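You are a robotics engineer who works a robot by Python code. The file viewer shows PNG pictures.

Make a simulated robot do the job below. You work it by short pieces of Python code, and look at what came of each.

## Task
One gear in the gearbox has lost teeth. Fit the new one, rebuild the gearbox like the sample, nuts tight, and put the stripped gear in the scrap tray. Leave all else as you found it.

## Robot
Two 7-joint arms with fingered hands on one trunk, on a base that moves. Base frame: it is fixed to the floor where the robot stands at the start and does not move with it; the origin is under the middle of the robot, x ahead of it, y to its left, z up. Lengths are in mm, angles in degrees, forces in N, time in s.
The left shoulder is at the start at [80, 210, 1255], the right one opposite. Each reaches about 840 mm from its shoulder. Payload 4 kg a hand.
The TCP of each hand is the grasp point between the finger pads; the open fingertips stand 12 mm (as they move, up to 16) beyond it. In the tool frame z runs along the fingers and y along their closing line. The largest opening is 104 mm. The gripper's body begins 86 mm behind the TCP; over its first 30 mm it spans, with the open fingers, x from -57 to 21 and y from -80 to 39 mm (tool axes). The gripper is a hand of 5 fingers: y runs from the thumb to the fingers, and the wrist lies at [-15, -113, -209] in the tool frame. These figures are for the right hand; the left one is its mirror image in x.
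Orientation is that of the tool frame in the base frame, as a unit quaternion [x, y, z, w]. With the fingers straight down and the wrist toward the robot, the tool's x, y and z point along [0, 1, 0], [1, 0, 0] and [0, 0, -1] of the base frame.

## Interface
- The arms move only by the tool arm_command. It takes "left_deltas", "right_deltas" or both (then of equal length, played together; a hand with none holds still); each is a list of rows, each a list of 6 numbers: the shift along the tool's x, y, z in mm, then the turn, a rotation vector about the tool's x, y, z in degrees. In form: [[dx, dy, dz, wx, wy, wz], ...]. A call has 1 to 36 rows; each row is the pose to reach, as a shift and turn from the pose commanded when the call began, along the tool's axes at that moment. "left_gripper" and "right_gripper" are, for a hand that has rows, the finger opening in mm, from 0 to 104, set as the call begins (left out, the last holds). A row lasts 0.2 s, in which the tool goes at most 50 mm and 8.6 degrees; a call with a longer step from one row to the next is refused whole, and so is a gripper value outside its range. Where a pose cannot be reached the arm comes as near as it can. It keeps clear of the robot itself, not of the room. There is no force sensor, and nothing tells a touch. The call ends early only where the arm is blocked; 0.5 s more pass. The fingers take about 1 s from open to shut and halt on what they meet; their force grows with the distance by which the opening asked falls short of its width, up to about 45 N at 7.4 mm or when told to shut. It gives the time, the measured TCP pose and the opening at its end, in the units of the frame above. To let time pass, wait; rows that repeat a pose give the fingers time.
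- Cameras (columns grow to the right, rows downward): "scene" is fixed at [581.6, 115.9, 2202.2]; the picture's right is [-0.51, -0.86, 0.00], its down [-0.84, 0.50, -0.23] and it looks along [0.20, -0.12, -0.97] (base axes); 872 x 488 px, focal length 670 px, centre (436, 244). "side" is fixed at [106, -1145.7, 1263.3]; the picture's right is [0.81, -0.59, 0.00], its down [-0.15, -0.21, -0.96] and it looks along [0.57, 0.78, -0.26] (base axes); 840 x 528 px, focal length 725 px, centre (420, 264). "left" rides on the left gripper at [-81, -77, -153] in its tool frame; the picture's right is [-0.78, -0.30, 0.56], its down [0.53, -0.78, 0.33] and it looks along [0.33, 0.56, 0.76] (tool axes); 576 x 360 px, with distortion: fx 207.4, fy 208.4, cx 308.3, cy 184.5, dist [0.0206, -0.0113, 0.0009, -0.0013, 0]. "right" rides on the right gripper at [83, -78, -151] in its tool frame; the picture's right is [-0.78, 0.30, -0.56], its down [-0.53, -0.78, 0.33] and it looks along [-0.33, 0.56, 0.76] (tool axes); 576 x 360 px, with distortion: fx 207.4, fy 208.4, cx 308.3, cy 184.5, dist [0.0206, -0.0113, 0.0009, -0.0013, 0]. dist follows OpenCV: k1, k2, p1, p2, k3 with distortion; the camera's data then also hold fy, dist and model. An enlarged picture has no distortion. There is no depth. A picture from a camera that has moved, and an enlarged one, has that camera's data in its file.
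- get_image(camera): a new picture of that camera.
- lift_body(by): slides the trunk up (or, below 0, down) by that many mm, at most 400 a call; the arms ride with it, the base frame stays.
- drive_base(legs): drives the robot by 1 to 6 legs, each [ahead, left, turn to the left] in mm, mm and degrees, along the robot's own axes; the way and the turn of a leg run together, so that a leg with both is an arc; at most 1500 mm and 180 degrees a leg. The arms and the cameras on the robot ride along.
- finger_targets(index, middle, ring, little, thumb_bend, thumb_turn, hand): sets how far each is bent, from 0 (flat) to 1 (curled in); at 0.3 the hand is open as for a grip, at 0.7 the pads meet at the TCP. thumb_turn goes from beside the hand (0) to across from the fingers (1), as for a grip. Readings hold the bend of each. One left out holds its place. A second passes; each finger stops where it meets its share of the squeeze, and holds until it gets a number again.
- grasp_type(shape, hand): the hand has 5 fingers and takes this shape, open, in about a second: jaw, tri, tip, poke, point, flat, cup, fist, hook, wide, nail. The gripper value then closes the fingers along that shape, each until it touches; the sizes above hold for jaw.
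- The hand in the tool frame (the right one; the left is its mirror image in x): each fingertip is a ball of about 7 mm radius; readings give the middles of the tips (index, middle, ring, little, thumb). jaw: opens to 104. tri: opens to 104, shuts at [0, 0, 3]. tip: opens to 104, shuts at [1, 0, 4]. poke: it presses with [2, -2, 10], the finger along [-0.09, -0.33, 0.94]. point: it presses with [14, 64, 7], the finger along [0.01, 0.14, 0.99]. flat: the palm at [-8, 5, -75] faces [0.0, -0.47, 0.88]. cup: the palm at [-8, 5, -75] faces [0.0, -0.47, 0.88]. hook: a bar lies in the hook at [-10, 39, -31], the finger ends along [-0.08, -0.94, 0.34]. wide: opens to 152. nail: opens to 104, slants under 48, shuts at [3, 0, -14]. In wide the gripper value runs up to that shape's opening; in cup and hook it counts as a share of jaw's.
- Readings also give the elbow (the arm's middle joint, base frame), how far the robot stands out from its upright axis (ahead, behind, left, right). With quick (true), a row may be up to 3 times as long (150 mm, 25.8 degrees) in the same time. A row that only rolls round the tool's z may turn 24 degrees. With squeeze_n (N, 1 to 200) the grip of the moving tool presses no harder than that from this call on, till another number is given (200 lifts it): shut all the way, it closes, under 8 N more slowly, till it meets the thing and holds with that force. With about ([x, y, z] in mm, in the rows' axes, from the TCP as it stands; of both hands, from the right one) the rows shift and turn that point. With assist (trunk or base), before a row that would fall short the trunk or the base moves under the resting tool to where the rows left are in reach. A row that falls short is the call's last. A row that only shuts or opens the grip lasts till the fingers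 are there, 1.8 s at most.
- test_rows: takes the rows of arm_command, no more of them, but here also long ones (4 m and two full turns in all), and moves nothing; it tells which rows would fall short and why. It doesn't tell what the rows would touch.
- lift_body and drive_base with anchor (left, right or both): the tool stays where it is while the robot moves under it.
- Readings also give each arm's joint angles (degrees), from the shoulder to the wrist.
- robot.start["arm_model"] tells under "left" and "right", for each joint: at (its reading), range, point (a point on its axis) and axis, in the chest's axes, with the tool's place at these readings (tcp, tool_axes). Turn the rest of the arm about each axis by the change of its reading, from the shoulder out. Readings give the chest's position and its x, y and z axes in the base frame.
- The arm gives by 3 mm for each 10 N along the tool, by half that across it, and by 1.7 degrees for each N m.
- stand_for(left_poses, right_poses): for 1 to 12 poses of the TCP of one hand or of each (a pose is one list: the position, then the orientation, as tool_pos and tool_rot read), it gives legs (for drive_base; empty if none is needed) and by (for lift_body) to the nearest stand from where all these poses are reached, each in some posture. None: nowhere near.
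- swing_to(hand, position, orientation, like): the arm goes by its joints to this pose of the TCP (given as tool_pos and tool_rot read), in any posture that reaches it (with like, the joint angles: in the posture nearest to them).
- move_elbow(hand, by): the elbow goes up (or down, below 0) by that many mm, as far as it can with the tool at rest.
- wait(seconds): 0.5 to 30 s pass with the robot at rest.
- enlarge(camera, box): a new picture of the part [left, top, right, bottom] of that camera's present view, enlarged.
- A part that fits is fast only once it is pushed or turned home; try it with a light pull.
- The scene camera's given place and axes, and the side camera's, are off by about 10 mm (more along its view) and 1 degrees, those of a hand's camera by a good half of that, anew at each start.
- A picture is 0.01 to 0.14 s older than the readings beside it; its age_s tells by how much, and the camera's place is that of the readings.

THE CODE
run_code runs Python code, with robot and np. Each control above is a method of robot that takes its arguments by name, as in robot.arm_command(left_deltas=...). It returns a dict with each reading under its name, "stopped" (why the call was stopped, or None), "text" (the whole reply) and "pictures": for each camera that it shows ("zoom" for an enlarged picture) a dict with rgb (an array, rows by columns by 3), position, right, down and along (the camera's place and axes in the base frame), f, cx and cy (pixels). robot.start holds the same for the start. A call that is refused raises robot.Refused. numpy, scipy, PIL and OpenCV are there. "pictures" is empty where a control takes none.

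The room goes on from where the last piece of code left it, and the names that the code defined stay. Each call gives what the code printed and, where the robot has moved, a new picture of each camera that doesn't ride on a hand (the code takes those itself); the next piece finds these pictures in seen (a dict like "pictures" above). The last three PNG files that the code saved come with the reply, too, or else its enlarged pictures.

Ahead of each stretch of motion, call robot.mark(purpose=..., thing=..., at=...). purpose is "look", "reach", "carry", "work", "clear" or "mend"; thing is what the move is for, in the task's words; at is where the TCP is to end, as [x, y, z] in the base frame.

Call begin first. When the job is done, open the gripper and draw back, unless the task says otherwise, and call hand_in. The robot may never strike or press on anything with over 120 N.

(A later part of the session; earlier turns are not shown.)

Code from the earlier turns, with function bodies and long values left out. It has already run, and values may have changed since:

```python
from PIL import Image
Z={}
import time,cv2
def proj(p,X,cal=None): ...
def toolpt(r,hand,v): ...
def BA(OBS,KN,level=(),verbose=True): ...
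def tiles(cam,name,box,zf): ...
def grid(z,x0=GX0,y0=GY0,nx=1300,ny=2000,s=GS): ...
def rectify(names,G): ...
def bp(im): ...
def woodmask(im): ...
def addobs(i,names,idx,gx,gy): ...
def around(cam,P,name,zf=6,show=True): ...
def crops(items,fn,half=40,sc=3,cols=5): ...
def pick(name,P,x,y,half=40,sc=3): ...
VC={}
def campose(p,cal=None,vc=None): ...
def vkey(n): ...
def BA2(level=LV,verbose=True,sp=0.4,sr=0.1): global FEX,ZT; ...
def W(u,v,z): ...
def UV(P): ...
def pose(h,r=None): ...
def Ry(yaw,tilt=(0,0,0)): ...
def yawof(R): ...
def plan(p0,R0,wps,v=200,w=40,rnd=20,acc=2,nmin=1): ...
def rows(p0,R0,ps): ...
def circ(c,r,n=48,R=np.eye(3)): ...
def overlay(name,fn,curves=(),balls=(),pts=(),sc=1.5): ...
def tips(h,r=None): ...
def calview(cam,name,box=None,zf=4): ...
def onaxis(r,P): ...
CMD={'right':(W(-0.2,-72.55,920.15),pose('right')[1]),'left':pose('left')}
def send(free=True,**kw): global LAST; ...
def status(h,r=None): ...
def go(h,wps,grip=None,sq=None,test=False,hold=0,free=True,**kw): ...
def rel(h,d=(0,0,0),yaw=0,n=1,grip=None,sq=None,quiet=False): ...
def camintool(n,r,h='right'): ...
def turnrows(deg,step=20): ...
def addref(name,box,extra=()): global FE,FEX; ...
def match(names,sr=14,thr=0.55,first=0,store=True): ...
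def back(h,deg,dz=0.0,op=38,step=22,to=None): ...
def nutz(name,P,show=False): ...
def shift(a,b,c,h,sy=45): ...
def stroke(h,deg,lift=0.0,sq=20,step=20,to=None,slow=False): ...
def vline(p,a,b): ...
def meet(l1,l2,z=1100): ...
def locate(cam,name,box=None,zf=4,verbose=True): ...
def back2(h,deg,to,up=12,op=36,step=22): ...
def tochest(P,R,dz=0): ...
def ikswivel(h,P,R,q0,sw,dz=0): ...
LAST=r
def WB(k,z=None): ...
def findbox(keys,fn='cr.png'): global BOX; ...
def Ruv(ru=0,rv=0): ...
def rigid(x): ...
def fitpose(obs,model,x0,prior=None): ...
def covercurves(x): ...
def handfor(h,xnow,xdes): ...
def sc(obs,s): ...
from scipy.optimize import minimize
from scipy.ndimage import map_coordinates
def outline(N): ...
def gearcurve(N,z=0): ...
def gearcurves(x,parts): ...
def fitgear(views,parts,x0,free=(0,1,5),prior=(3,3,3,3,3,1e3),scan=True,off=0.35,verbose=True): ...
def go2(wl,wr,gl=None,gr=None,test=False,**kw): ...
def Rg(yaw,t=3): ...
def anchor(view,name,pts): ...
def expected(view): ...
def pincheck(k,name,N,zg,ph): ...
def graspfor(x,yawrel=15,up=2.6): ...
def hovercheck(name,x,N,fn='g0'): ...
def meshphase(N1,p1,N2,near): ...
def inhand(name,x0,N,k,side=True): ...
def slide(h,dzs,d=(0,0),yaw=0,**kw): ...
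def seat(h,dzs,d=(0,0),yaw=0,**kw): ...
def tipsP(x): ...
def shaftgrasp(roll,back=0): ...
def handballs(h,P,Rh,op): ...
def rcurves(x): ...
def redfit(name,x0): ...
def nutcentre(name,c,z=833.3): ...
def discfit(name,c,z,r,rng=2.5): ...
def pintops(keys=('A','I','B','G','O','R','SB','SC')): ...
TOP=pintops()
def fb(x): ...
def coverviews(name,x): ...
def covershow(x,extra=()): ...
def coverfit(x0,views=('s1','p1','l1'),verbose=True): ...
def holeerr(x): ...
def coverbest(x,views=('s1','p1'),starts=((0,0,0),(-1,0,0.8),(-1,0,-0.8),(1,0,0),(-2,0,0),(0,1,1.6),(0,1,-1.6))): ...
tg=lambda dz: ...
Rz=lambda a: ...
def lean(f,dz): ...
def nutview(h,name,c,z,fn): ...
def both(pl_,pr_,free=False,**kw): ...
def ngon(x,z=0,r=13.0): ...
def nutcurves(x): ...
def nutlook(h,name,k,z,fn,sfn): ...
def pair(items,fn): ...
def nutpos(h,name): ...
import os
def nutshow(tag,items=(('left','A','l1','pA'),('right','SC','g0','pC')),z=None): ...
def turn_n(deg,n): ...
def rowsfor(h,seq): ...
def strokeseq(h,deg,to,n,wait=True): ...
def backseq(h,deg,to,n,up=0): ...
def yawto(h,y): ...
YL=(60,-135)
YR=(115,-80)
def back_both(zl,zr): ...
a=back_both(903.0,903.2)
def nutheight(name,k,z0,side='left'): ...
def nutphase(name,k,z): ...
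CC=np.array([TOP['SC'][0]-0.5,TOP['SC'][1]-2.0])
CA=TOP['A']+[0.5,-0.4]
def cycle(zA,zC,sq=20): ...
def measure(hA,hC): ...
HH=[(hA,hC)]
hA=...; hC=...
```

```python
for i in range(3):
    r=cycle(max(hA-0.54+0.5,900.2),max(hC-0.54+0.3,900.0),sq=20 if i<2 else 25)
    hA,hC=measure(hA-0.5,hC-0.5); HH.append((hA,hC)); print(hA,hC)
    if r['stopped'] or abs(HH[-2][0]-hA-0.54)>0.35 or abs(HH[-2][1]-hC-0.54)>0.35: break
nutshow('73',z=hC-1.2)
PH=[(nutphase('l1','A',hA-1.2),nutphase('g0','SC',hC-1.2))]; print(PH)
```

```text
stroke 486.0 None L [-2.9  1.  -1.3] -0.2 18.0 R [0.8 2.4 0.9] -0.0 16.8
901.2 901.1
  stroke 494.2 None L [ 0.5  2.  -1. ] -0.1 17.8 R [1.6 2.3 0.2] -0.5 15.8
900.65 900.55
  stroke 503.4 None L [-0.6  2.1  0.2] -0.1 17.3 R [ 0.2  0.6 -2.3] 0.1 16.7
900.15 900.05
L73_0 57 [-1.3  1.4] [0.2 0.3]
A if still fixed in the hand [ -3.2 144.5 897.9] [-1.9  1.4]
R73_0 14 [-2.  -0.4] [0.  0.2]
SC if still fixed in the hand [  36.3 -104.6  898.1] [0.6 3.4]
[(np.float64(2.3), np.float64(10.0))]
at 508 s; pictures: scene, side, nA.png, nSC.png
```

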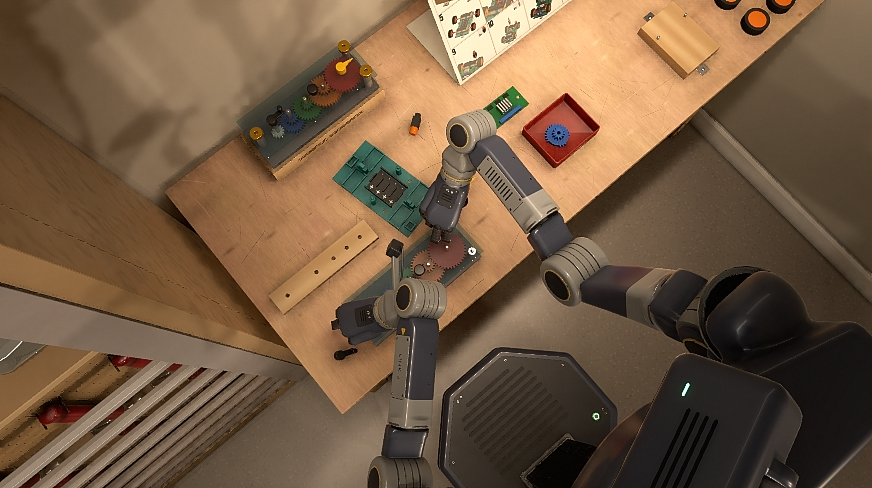

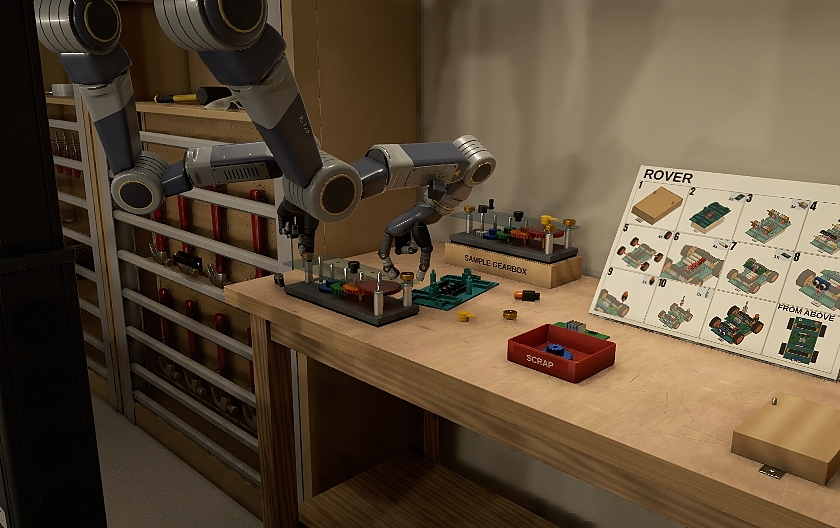

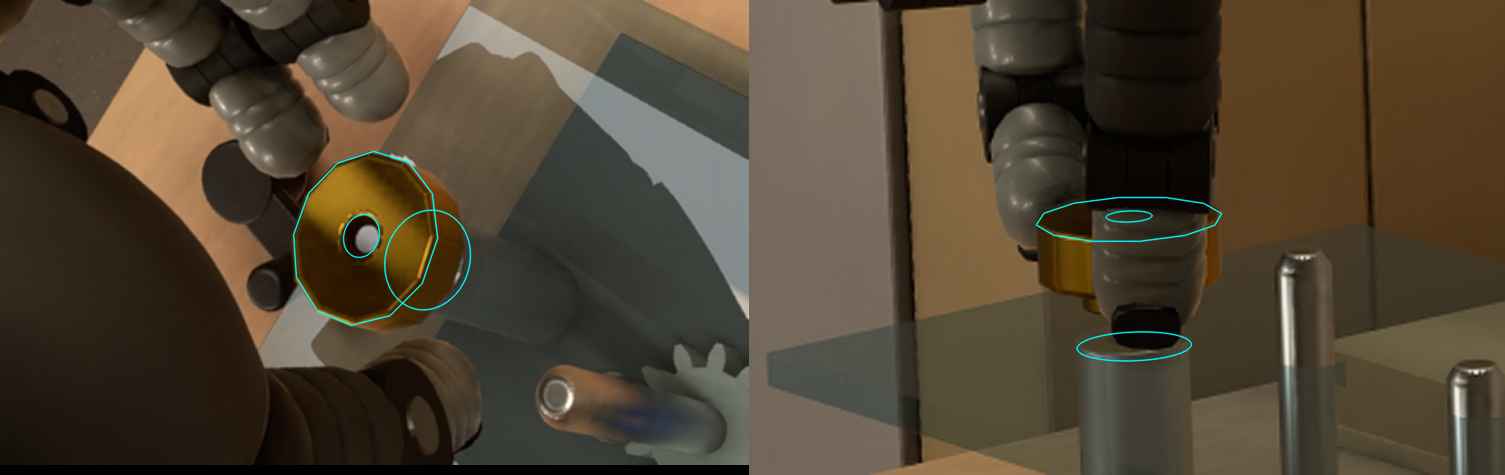

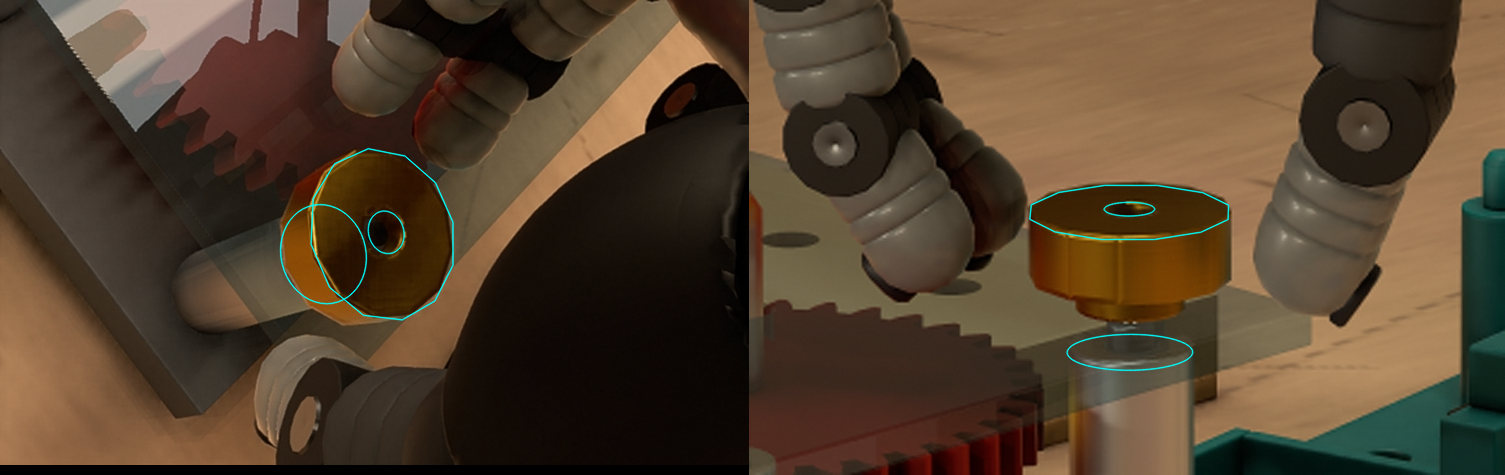

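```python
robot.mark(purpose='work',thing='nuts: tighten',at=[float(v) for v in W(*TOP['SC'],899.7)])
def phases(tag,items=(('left','A','l1'),('right','SC','g0'))):
    out=[]
    for h,k,fn in items:
        nm=h[0].upper()+tag
        try: locate(h,nm,verbose=False)
        except Exception as e: print('no locate'); VC.pop(nm,None)
        around(h,W(*TOP[k],898.8),fn,4.5,False); Z[fn]['view']=nm; out.append(float(nutphase(fn,k,898.9)))
    return out
def tighten(deg,sq,first=False,hands=('left','right')):
    n=max(3,int(np.ceil(abs(deg)/14))+1)
    a={h+'_deltas':rowsfor(h,([(np.zeros(3),0)] if first else [])+[(np.zeros(3),t) for t in turn_n(deg,n)]) for h in hands}
    if first: a.update({h+'_gripper':0 for h in hands})
    r=send(free=False,squeeze_n=sq,**a)
    print(r['time_s'],r['stopped'],[(h,r[h+'_err'][0].round(1).tolist(),r[h+'_err'][1][2].round(1),r[h+'_gripper_width']) for h in hands])
tighten(-70,30,True); PH.append(phases('74')); print(PH[-1],measure(900,900))
pair([('l1',[ngon([*TOP['A'],898.6,0,0,PH[-1][0]])],1.3),('g0',[ngon([*TOP['SC'],898.6,0,0,PH[-1][1]])],1.3)],'nA.png'); os.remove('_t.png')
```

```text
510.8 None [('left', [-1.0, -0.0, -0.8], np.float64(-0.2), 15.0), ('right', [0.5, 0.7, -0.8], np.float64(-0.0), 14.5)]
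L74_0 117 [-0.1  0.3] [0.3 0.5]
R74_0 161 [-1.   0.1] [0.2 0.4]
[22.1, 9.4] (898.05, 899.9)
at 511 s; pictures: scene, side, nA.png
```

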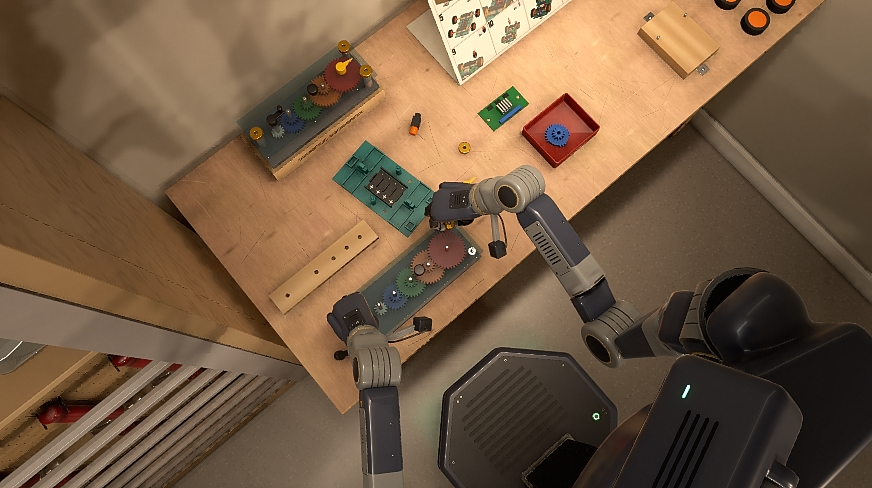

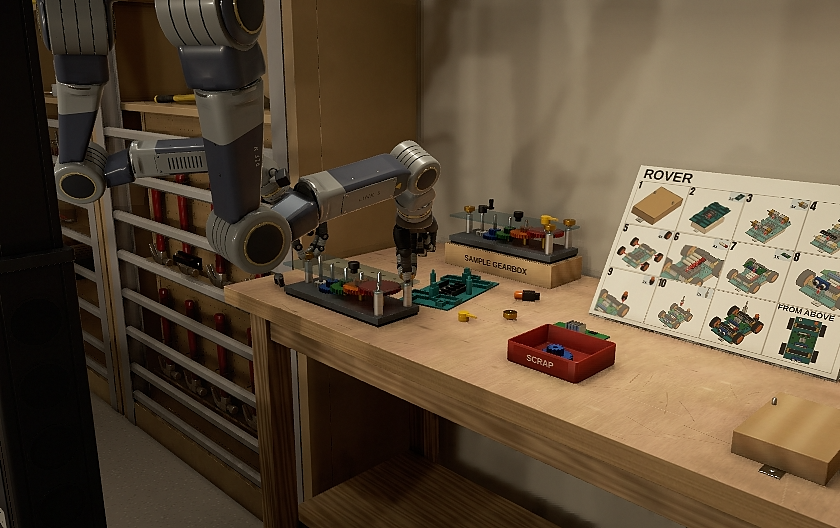

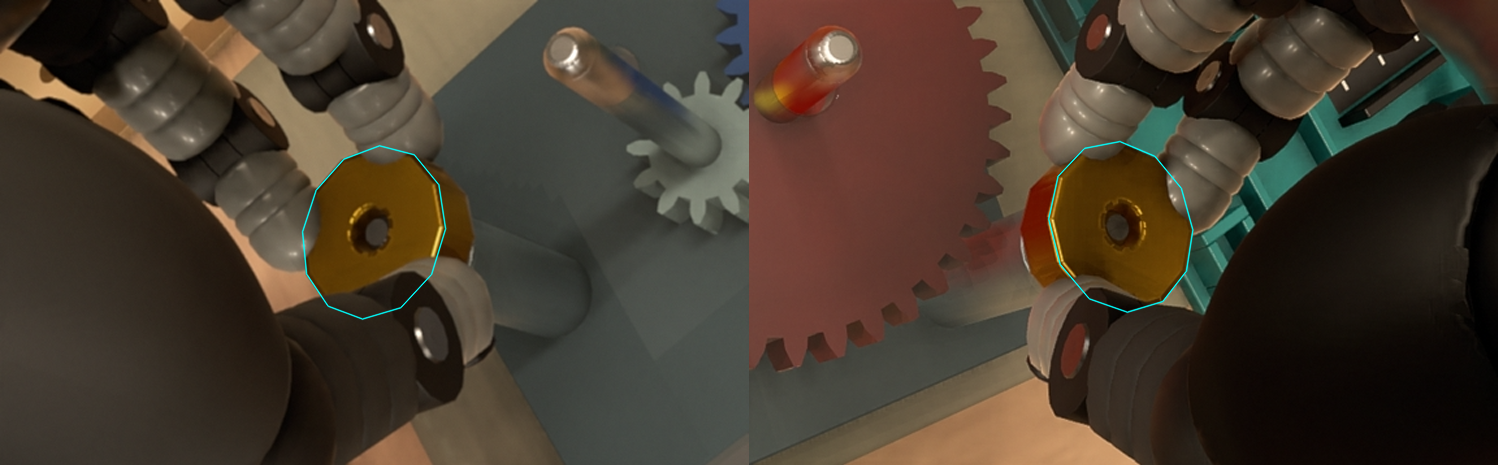

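```python
tighten(-24,30); PH.append(phases('75')); print(PH[-1],measure(900,900))
pair([('l1',[ngon([*TOP['A'],898.6,0,0,PH[-1][0]])],1.3),('g0',[ngon([*TOP['SC'],898.6,0,0,PH[-1][1]])],1.3)],'nA.png')
pair([('pA',[],0.9),('pC',[],0.9)],'nSC.png'); os.remove('_t.png')
```

```text
511.9 None [('left', [-1.0, -0.2, -1.4], np.float64(-0.1), 15.5), ('right', [0.8, 0.7, -0.8], np.float64(-0.2), 14.3)]
L75_0 47 [-0.2  1.3] [0.5 0.6]
R75_0 106 [-1.4 -0.6] [0.4 0.3]
[12.1, 14.8] (899.95, 900.15)
at 512 s; pictures: scene, side, nA.png, nSC.png
```

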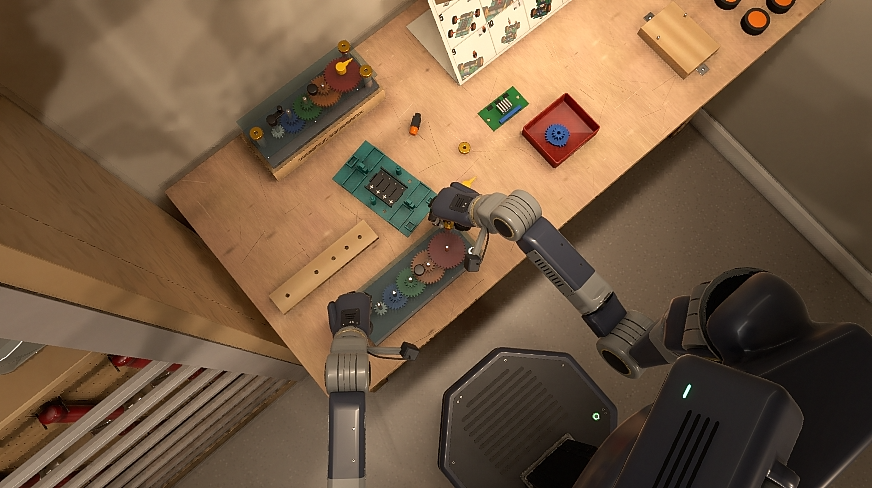

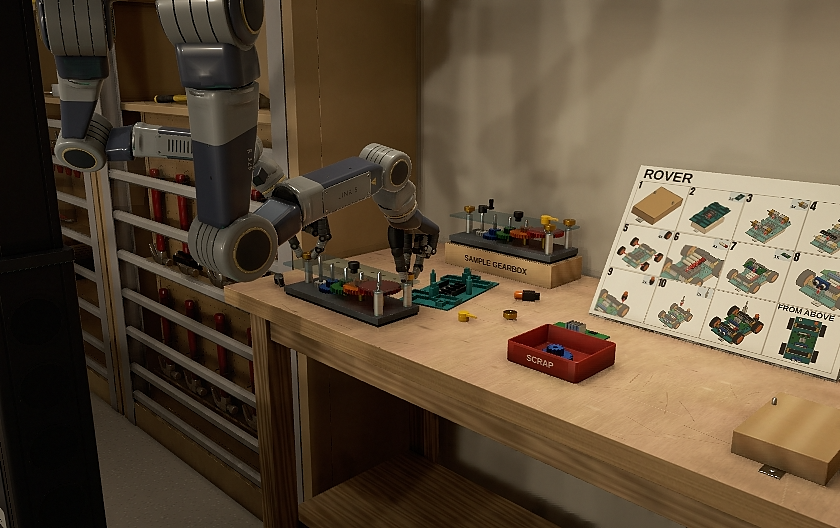

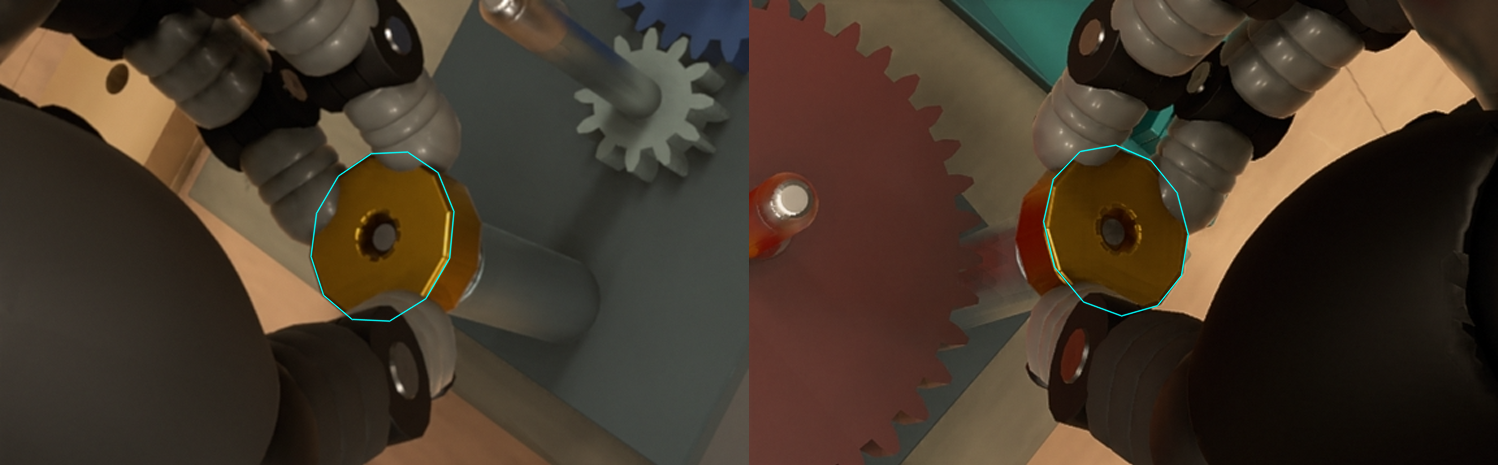

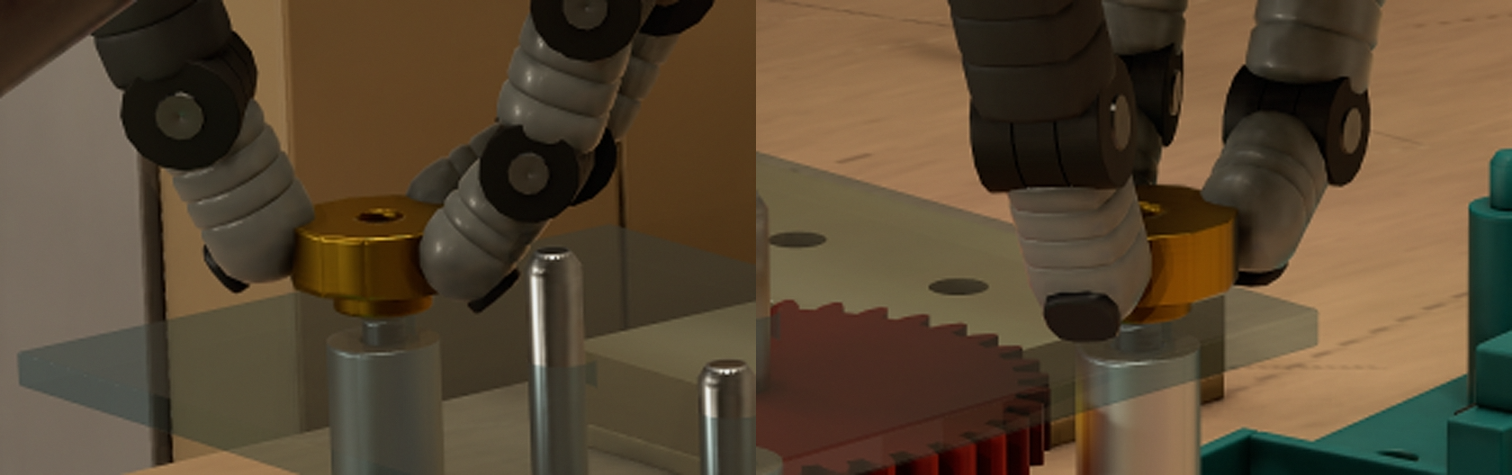

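```python
for i in range(3):
    tighten(-24,30); PH.append(phases('76')); d=[(PH[-2][j]-PH[-1][j]+2)%30-2 for j in (0,1)]; print('turned',np.round(d,1),measure(900,900), LAST['left_fingertips'][:2],LAST['left_fingertips'][4],LAST['right_fingertips'][:2],LAST['right_fingertips'][4])
    if max(d)<4: break
pair([('l1',[ngon([*TOP['A'],898.6,0,0,PH[-1][0]])],1.3),('g0',[ngon([*TOP['SC'],898.6,0,0,PH[-1][1]])],1.3)],'nA.png')
pair([('pA',[],0.9),('pC',[],0.9)],'nSC.png'); os.remove('_t.png'); print(yawof(CMD['left'][1]),yawof(CMD['right'][1]))
```

```text
512.9 None [('left', [3.0, 1.9, -0.4], np.float64(-0.1), 13.9), ('right', [-0.3, 0.5, -0.9], np.float64(0.1), 14.3)]
L76_0 59 [1.5 0.1] [0.5 0.5]
R76_0 68 [ 0.2 -0.3] [0.2 0.4]
turned [22.7 12.8] (899.9, 901.6) [[-12.2, 12.3, 2.8], [6.7, 12.9, 3.4]] [0.1, -16.8, 2.0] [[10.7, 12.0, 3.2], [-9.0, 13.7, 2.6]] [-2.1, -15.1, 1.1]
514.0 None [('left', [2.5, 0.6, -0.5], np.float64(0.1), 14.2), ('right', [-0.2, 1.2, -1.3], np.float64(0.2), 14.4)]
L76_0 84 [-3.6  1.6] [1.5 1.3]
R76_0 89 [ 2.2 -0.5] [0.2 0.3]
turned [19.4  5.6] (899.8, 899.8) [[-11.7, 12.9, 3.0], [5.8, 13.5, 2.8]] [-1.1, -17.2, 2.1] [[9.8, 12.8, 3.0], [-10.4, 13.7, 3.4]] [-0.9, -15.8, 1.7]
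515.0 None [('left', [2.6, -0.1, -1.0], np.float64(0.1), 14.3), ('right', [0.4, 1.5, -1.2], np.float64(0.4), 14.4)]
L76_0 82 [-3.3  2.6] [1.1 1. ]
R76_0 102 [0.3 1.2] [0.3 0.5]
turned [21.3 19. ] (899.8, 899.8) [[-11.3, 14.1, 3.1], [6.9, 11.6, 3.2]] [-4.2, -16.5, 2.4] [[9.8, 12.8, 3.0], [-10.4, 13.7, 3.4]] [-0.9, -15.8, 1.7]
-106.00046480152774 -50.999705598328816
at 515 s; pictures: scene, side, nA.png, nSC.png
```

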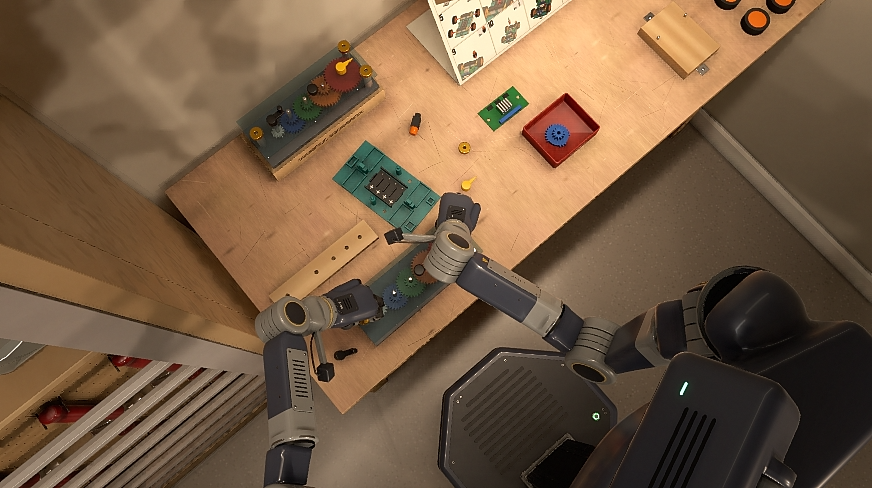

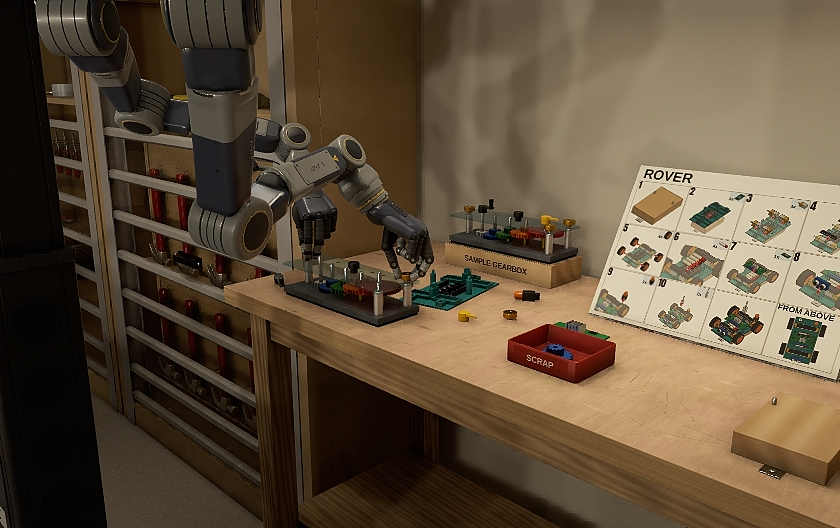

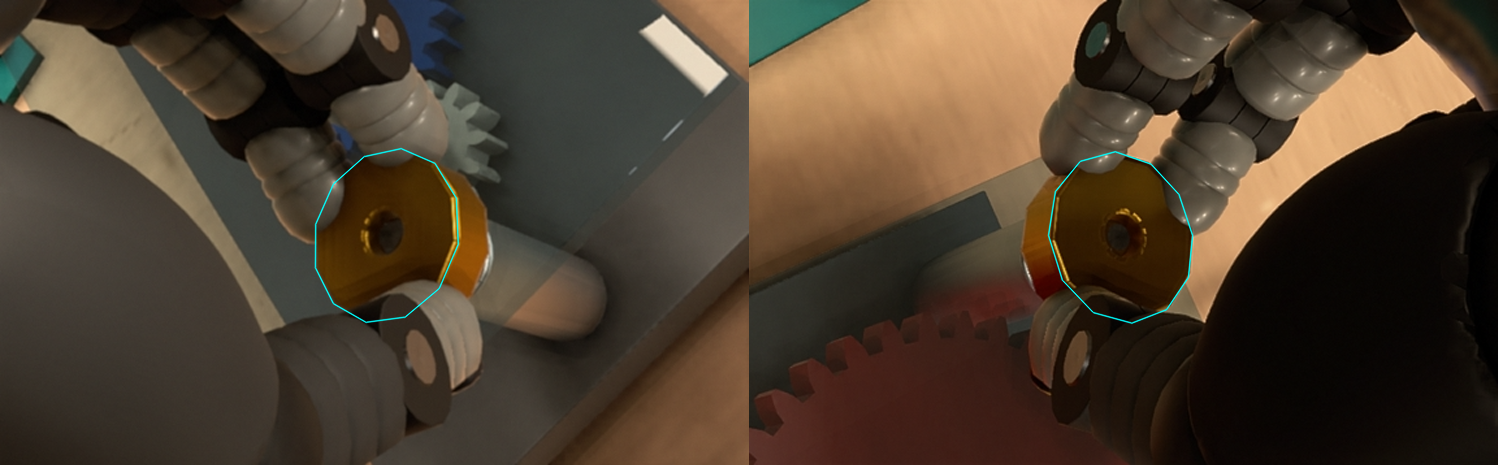

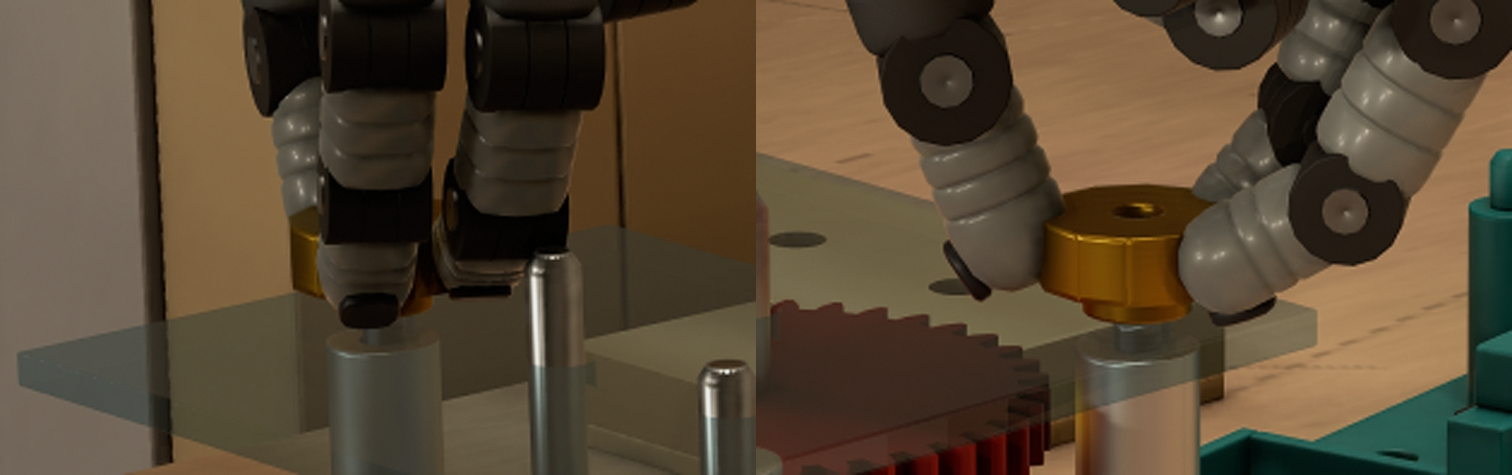

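```python
Z['l1a']=Z['l1']; Z['g0a']=Z['g0']
rel('left',(-1.2,0,0),n=1,quiet=True) if False else None
tighten(-26,30); PH.append(phases('77')); d=[(PH[-2][j]-PH[-1][j]+2)%30-2 for j in (0,1)]; print('turned',np.round(d,1),measure(900,900), LAST['left_fingertips'][:2],LAST['left_fingertips'][4],LAST['right_fingertips'][:2],LAST['right_fingertips'][4])
pair([('l1a',[],1.3),('g0a',[],1.3)],'nB.png')
pair([('l1',[],1.3),('g0',[],1.3)],'nA.png')
pair([('pA',[],0.9),('pC',[],0.9)],'nSC.png'); os.remove('_t.png'); print(yawof(CMD['left'][1]),yawof(CMD['right'][1]))
```

```text
516.2 None [('left', [1.8, -0.0, 0.1], np.float64(0.1), 15.3), ('right', [1.9, 3.2, -1.9], np.float64(0.7), 14.4)]
L77_0 3 [-0.9  1.2] [0.1 0.2]
R77_0 110 [0.6 1.3] [0.4 0.8]
turned [15.3 19.3] (899.95, 899.75) [[-9.2, 14.2, 4.3], [10.8, 10.1, 2.5]] [-4.2, -15.6, 1.3] [[9.8, 12.8, 3.0], [-10.1, 14.6, 3.3]] [-2.2, -15.2, 2.1]
-132.0004767339797 -76.99976688372239
at 516 s; pictures: scene, side, nB.png, nA.png, nSC.png
```

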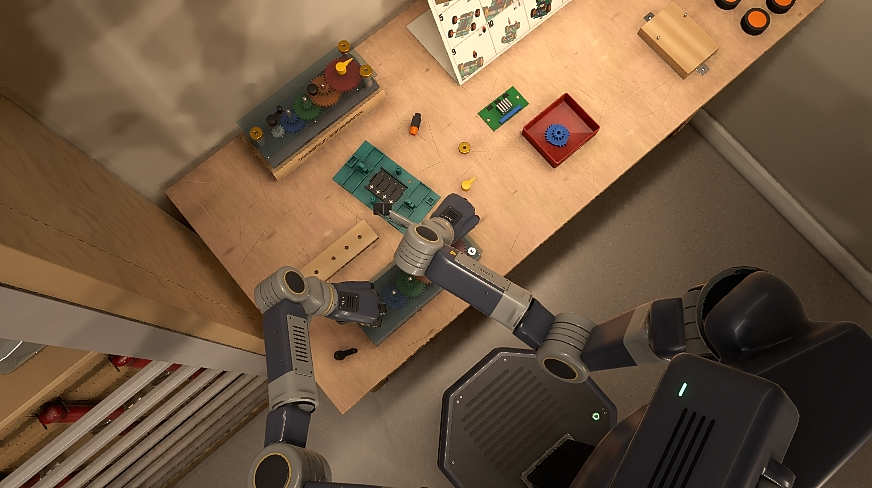

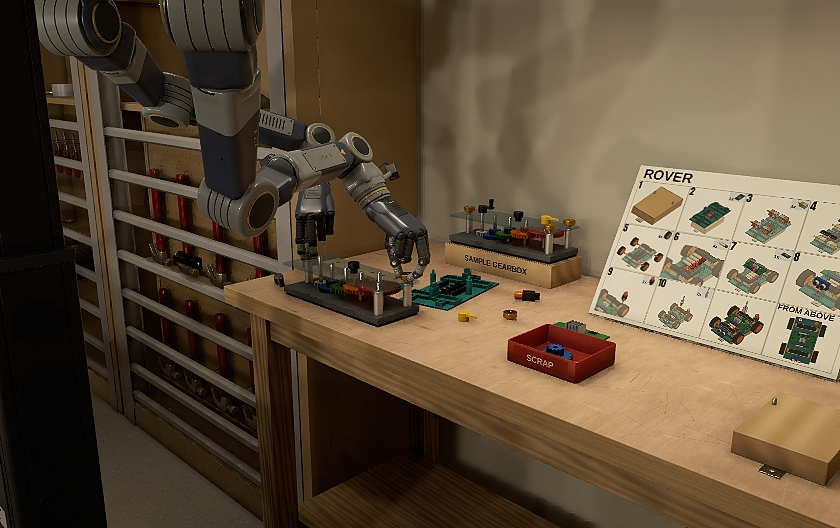

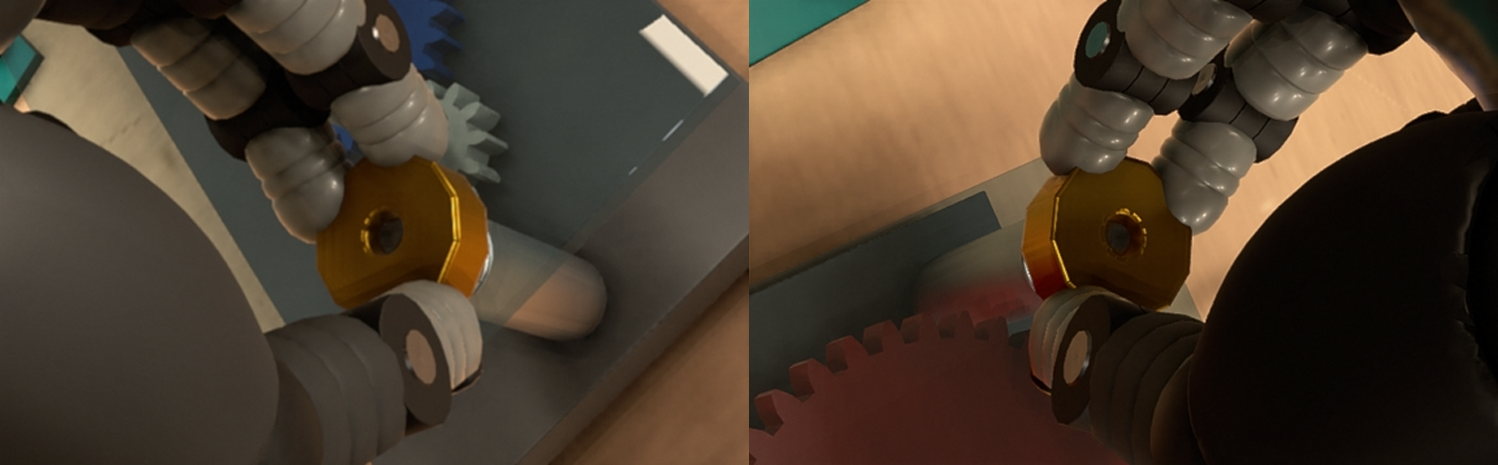

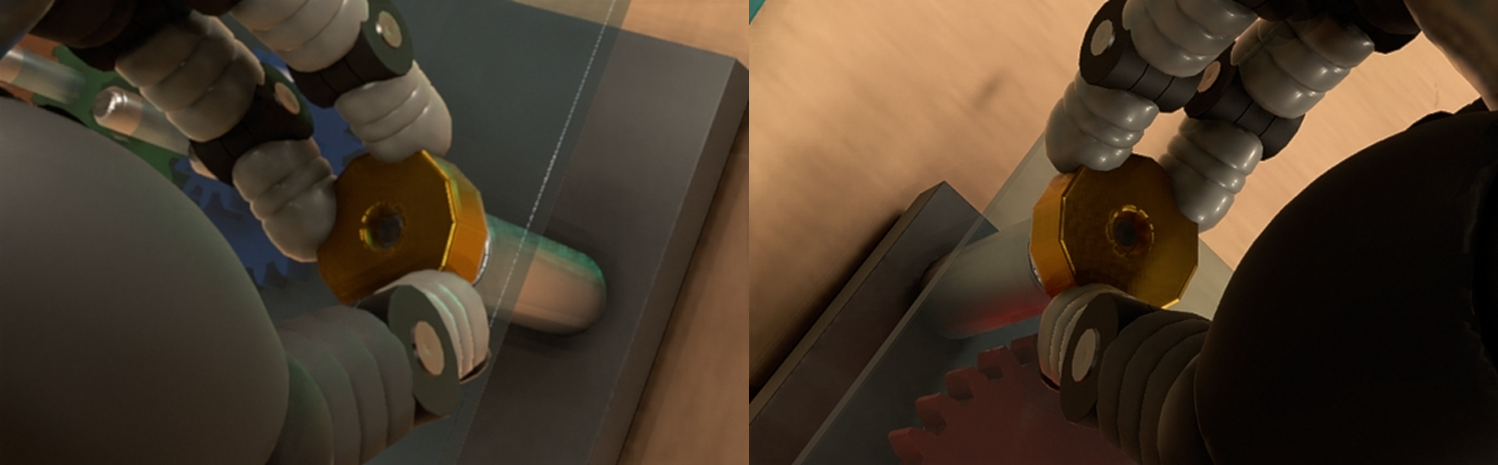

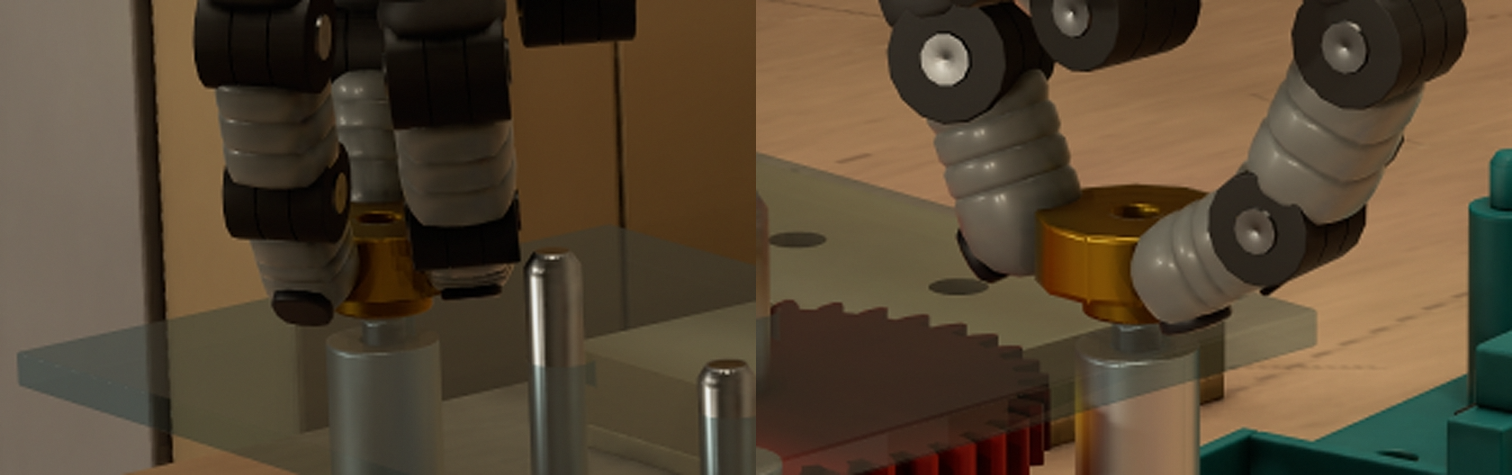

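```python
a=dict(left_deltas=rowsfor('left',backseq('left',yawto('left',0),W(*(TOP['A']+[0,-0.4]),899.9),7,up=11)),right_deltas=rowsfor('right',backseq('right',yawto('right',60),W(*CC,899.9),7)))
send(free=False,left_gripper=35,right_gripper=35,**a)
PH.append(phases('78')); print(PH[-2:],measure(900,900))
pair([('l1',[ngon([*TOP['A'],898.6,0,0,PH[-1][0]])],1.3),('g0',[ngon([*TOP['SC'],898.6,0,0,PH[-1][1]])],1.3)],'nA.png')
pair([('pA',[],0.9),('pC',[],0.9)],'nSC.png'); os.remove('_t.png')
T2=pintops(('SB','I','R','B'))
```

```text
L78_0 130 [0.6 1.5] [0.4 0.5]
R78_0 145 [-2.6 -0. ] [0.6 0.5]
[[23.4, 18.1], [22.2, 18.7]] (899.75, 899.65)
SB [-36.14, -108.36] off [0.35, 0.21] 0.99
I [-1.51, 103.47] off [-0.02, -0.12] 0.92
R [-0.46, -72.12] off [0.2, 0.28] 0.95
B [-1.25, 65.4] off [0.06, -0.2] 0.99
at 520 s; pictures: scene, side, nA.png, nSC.png, cr.png
```

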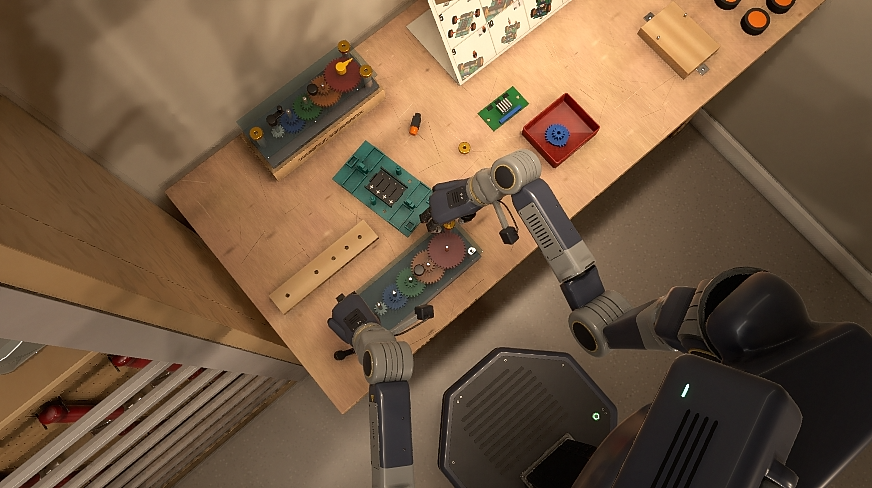

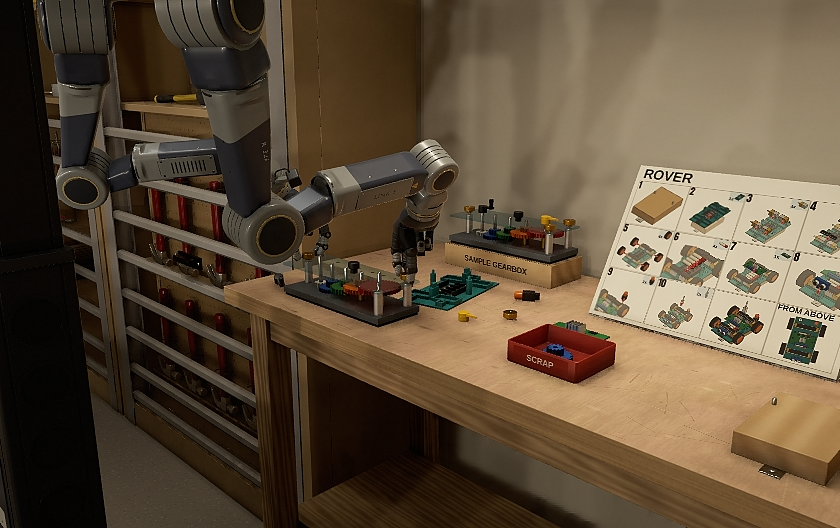

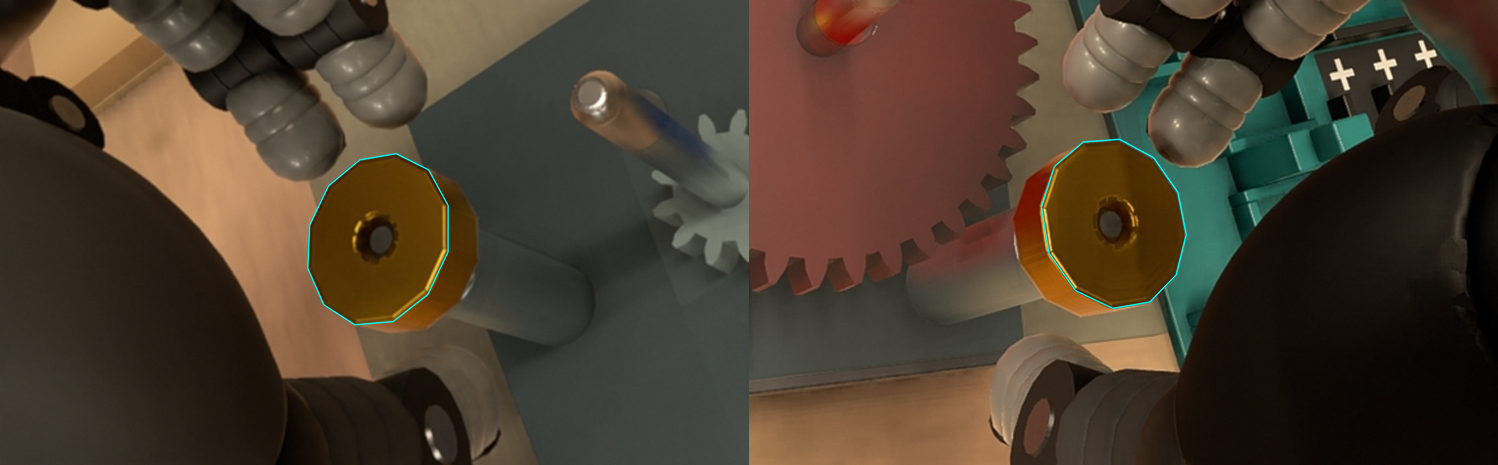

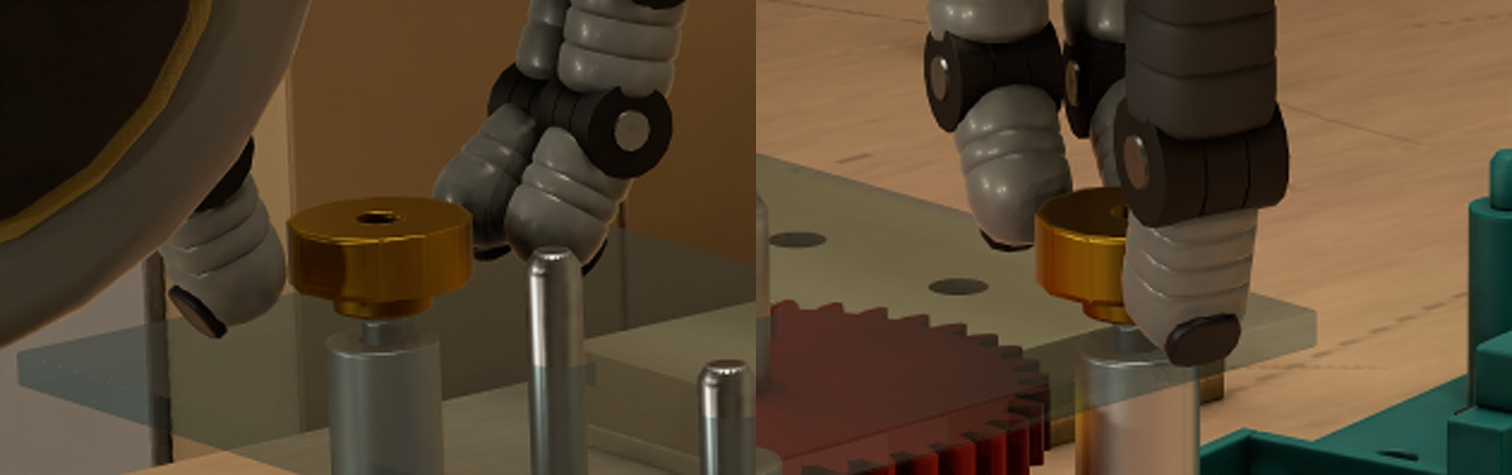

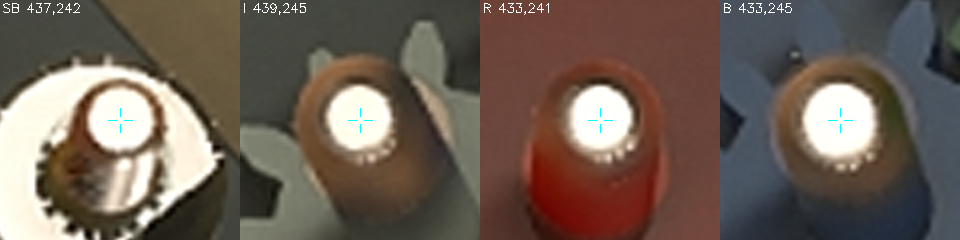

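```python
def ortho(name,c,z0=868,z1=906,half=20,s=12):
    p=Z[name]; d=np.array(p['position'])-W(*c,890); d[2]=0; d/=np.linalg.norm(d); r=np.cross([0,0,1],d)
    X,Zz=np.meshgrid(np.arange(-half,half,1/s),np.arange(z1,z0,-1/s)); P=W(*c,0)+X.ravel()[:,None]*r+np.outer(Zz.ravel(),[0,0,1])
    uv=proj(p,P); return cv2.remap(np.ascontiguousarray(p['rgb']).astype(np.uint8),(uv[:,0]-.5).reshape(X.shape).astype(np.float32),(uv[:,1]-.5).reshape(X.shape).astype(np.float32),cv2.INTER_CUBIC)
ims=[ortho('d1',(0,143),half=15),ortho('pA',TOP['A'],half=15),ortho('d3',(36,-109),half=15),ortho('pC',TOP['SC'],half=15)]
im=np.clip(np.hstack(ims).astype(float)*1.5,0,255).astype(np.uint8)
Image.fromarray(im).resize((im.shape[1],im.shape[0]*2),Image.BICUBIC).save('cmp.png')
```

```text
at 520 s; pictures: cmp.png
```

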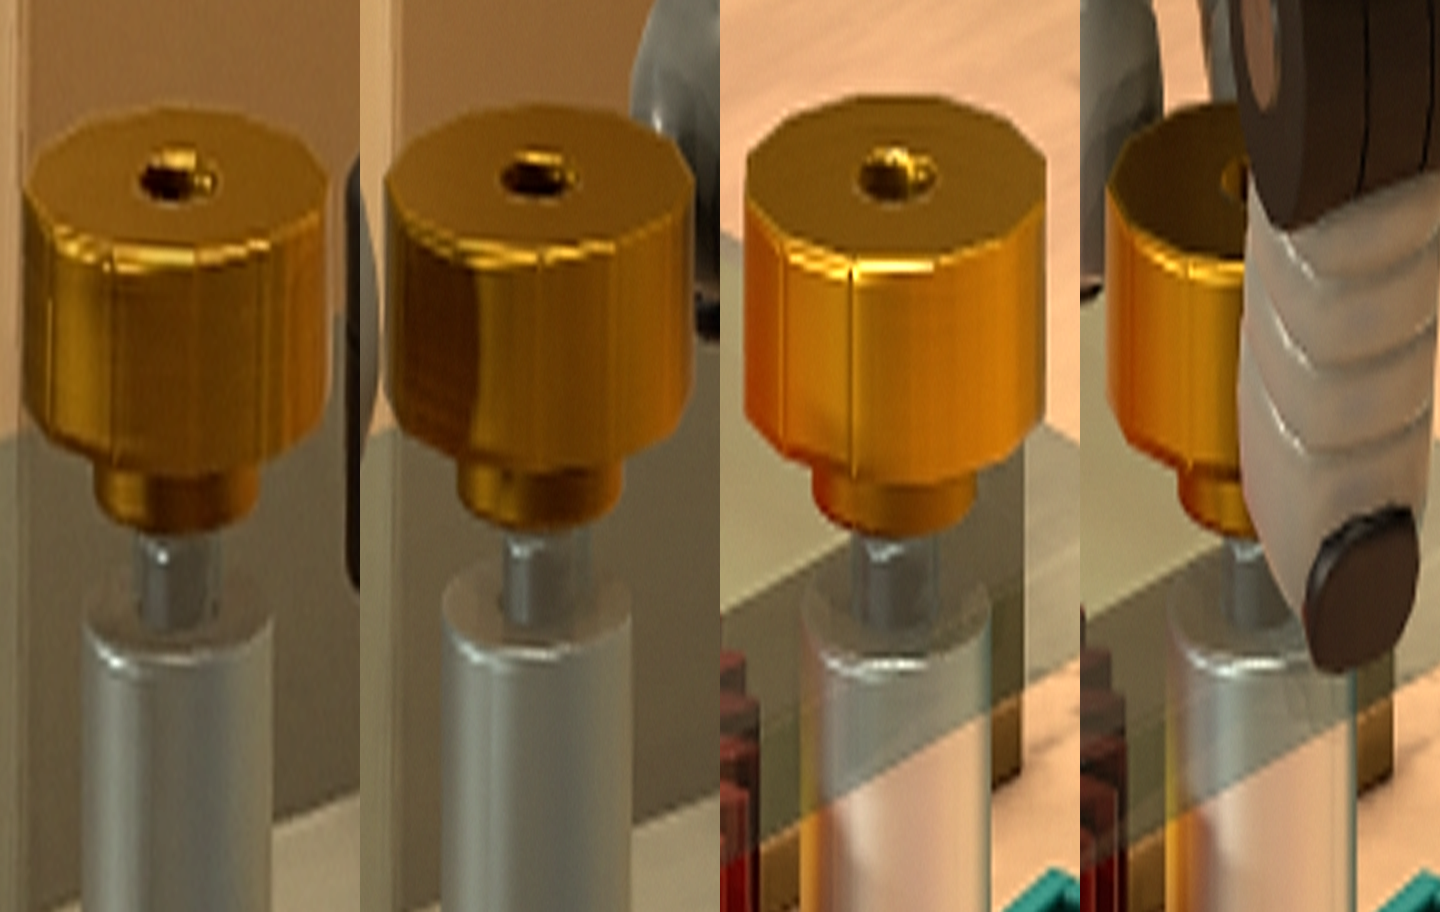

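```python
for i in range(4):
    tighten(-24,32,i==0); PH.append(phases('79')); d=[(PH[-2][j]-PH[-1][j]+4)%30-4 for j in (0,1)]; print('turned',np.round(d,1),measure(900,900), LAST['left_fingertips'][:2],LAST['left_fingertips'][4],LAST['right_fingertips'][:2],LAST['right_fingertips'][4])
    if i>0 and max(d)<4: break
pair([('l1',[ngon([*TOP['A'],898.6,0,0,PH[-1][0]])],1.3),('g0',[ngon([*TOP['SC'],898.6,0,0,PH[-1][1]])],1.3)],'nA.png')
pair([('pA',[],0.9),('pC',[],0.9)],'nSC.png'); os.remove('_t.png'); print(yawof(CMD['left'][1]),yawof(CMD['right'][1]))
```

```text
522.9 None [('left', [-3.1, -4.8, -0.3], np.float64(-0.8), 13.3), ('right', [2.8, -5.2, -2.7], np.float64(-0.7), 13.1)]
L79_0 55 [-0.4  0.5] [0.5 1.1]
R79_0 166 [-2.8 -1.7] [1.  0.8]
turned [18.6  3.6] (899.3, 899.6) [[-8.5, 5.1, 0.4], [12.8, 11.6, 2.9]] [-4.1, -7.9, 1.3] [[10.7, 15.0, 3.0], [-6.2, 8.3, -0.1]] [-4.3, -5.8, -1.4]
524.0 None [('left', [-4.5, -1.4, 2.8], np.float64(0.0), 6.0), ('right', [1.1, -0.2, 3.7], np.float64(-0.6), 5.7)]
L79_0 59 [-1.5 -0.6] [0.3 0.6]
R79_0 72 [ 1.  -1.2] [0.6 0.5]
turned [-2.  -0.7] (899.9, 899.65) [[-10.3, 7.1, 3.0], [11.3, 13.0, 4.3]] [-10.1, -3.8, 0.0] [[11.4, 10.5, 4.0], [-12.5, 6.4, 1.4]] [-11.2, -0.2, -3.4]
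-48.000454288641066 12.000324915689088
at 524 s; pictures: scene, side, nA.png, nSC.png
```

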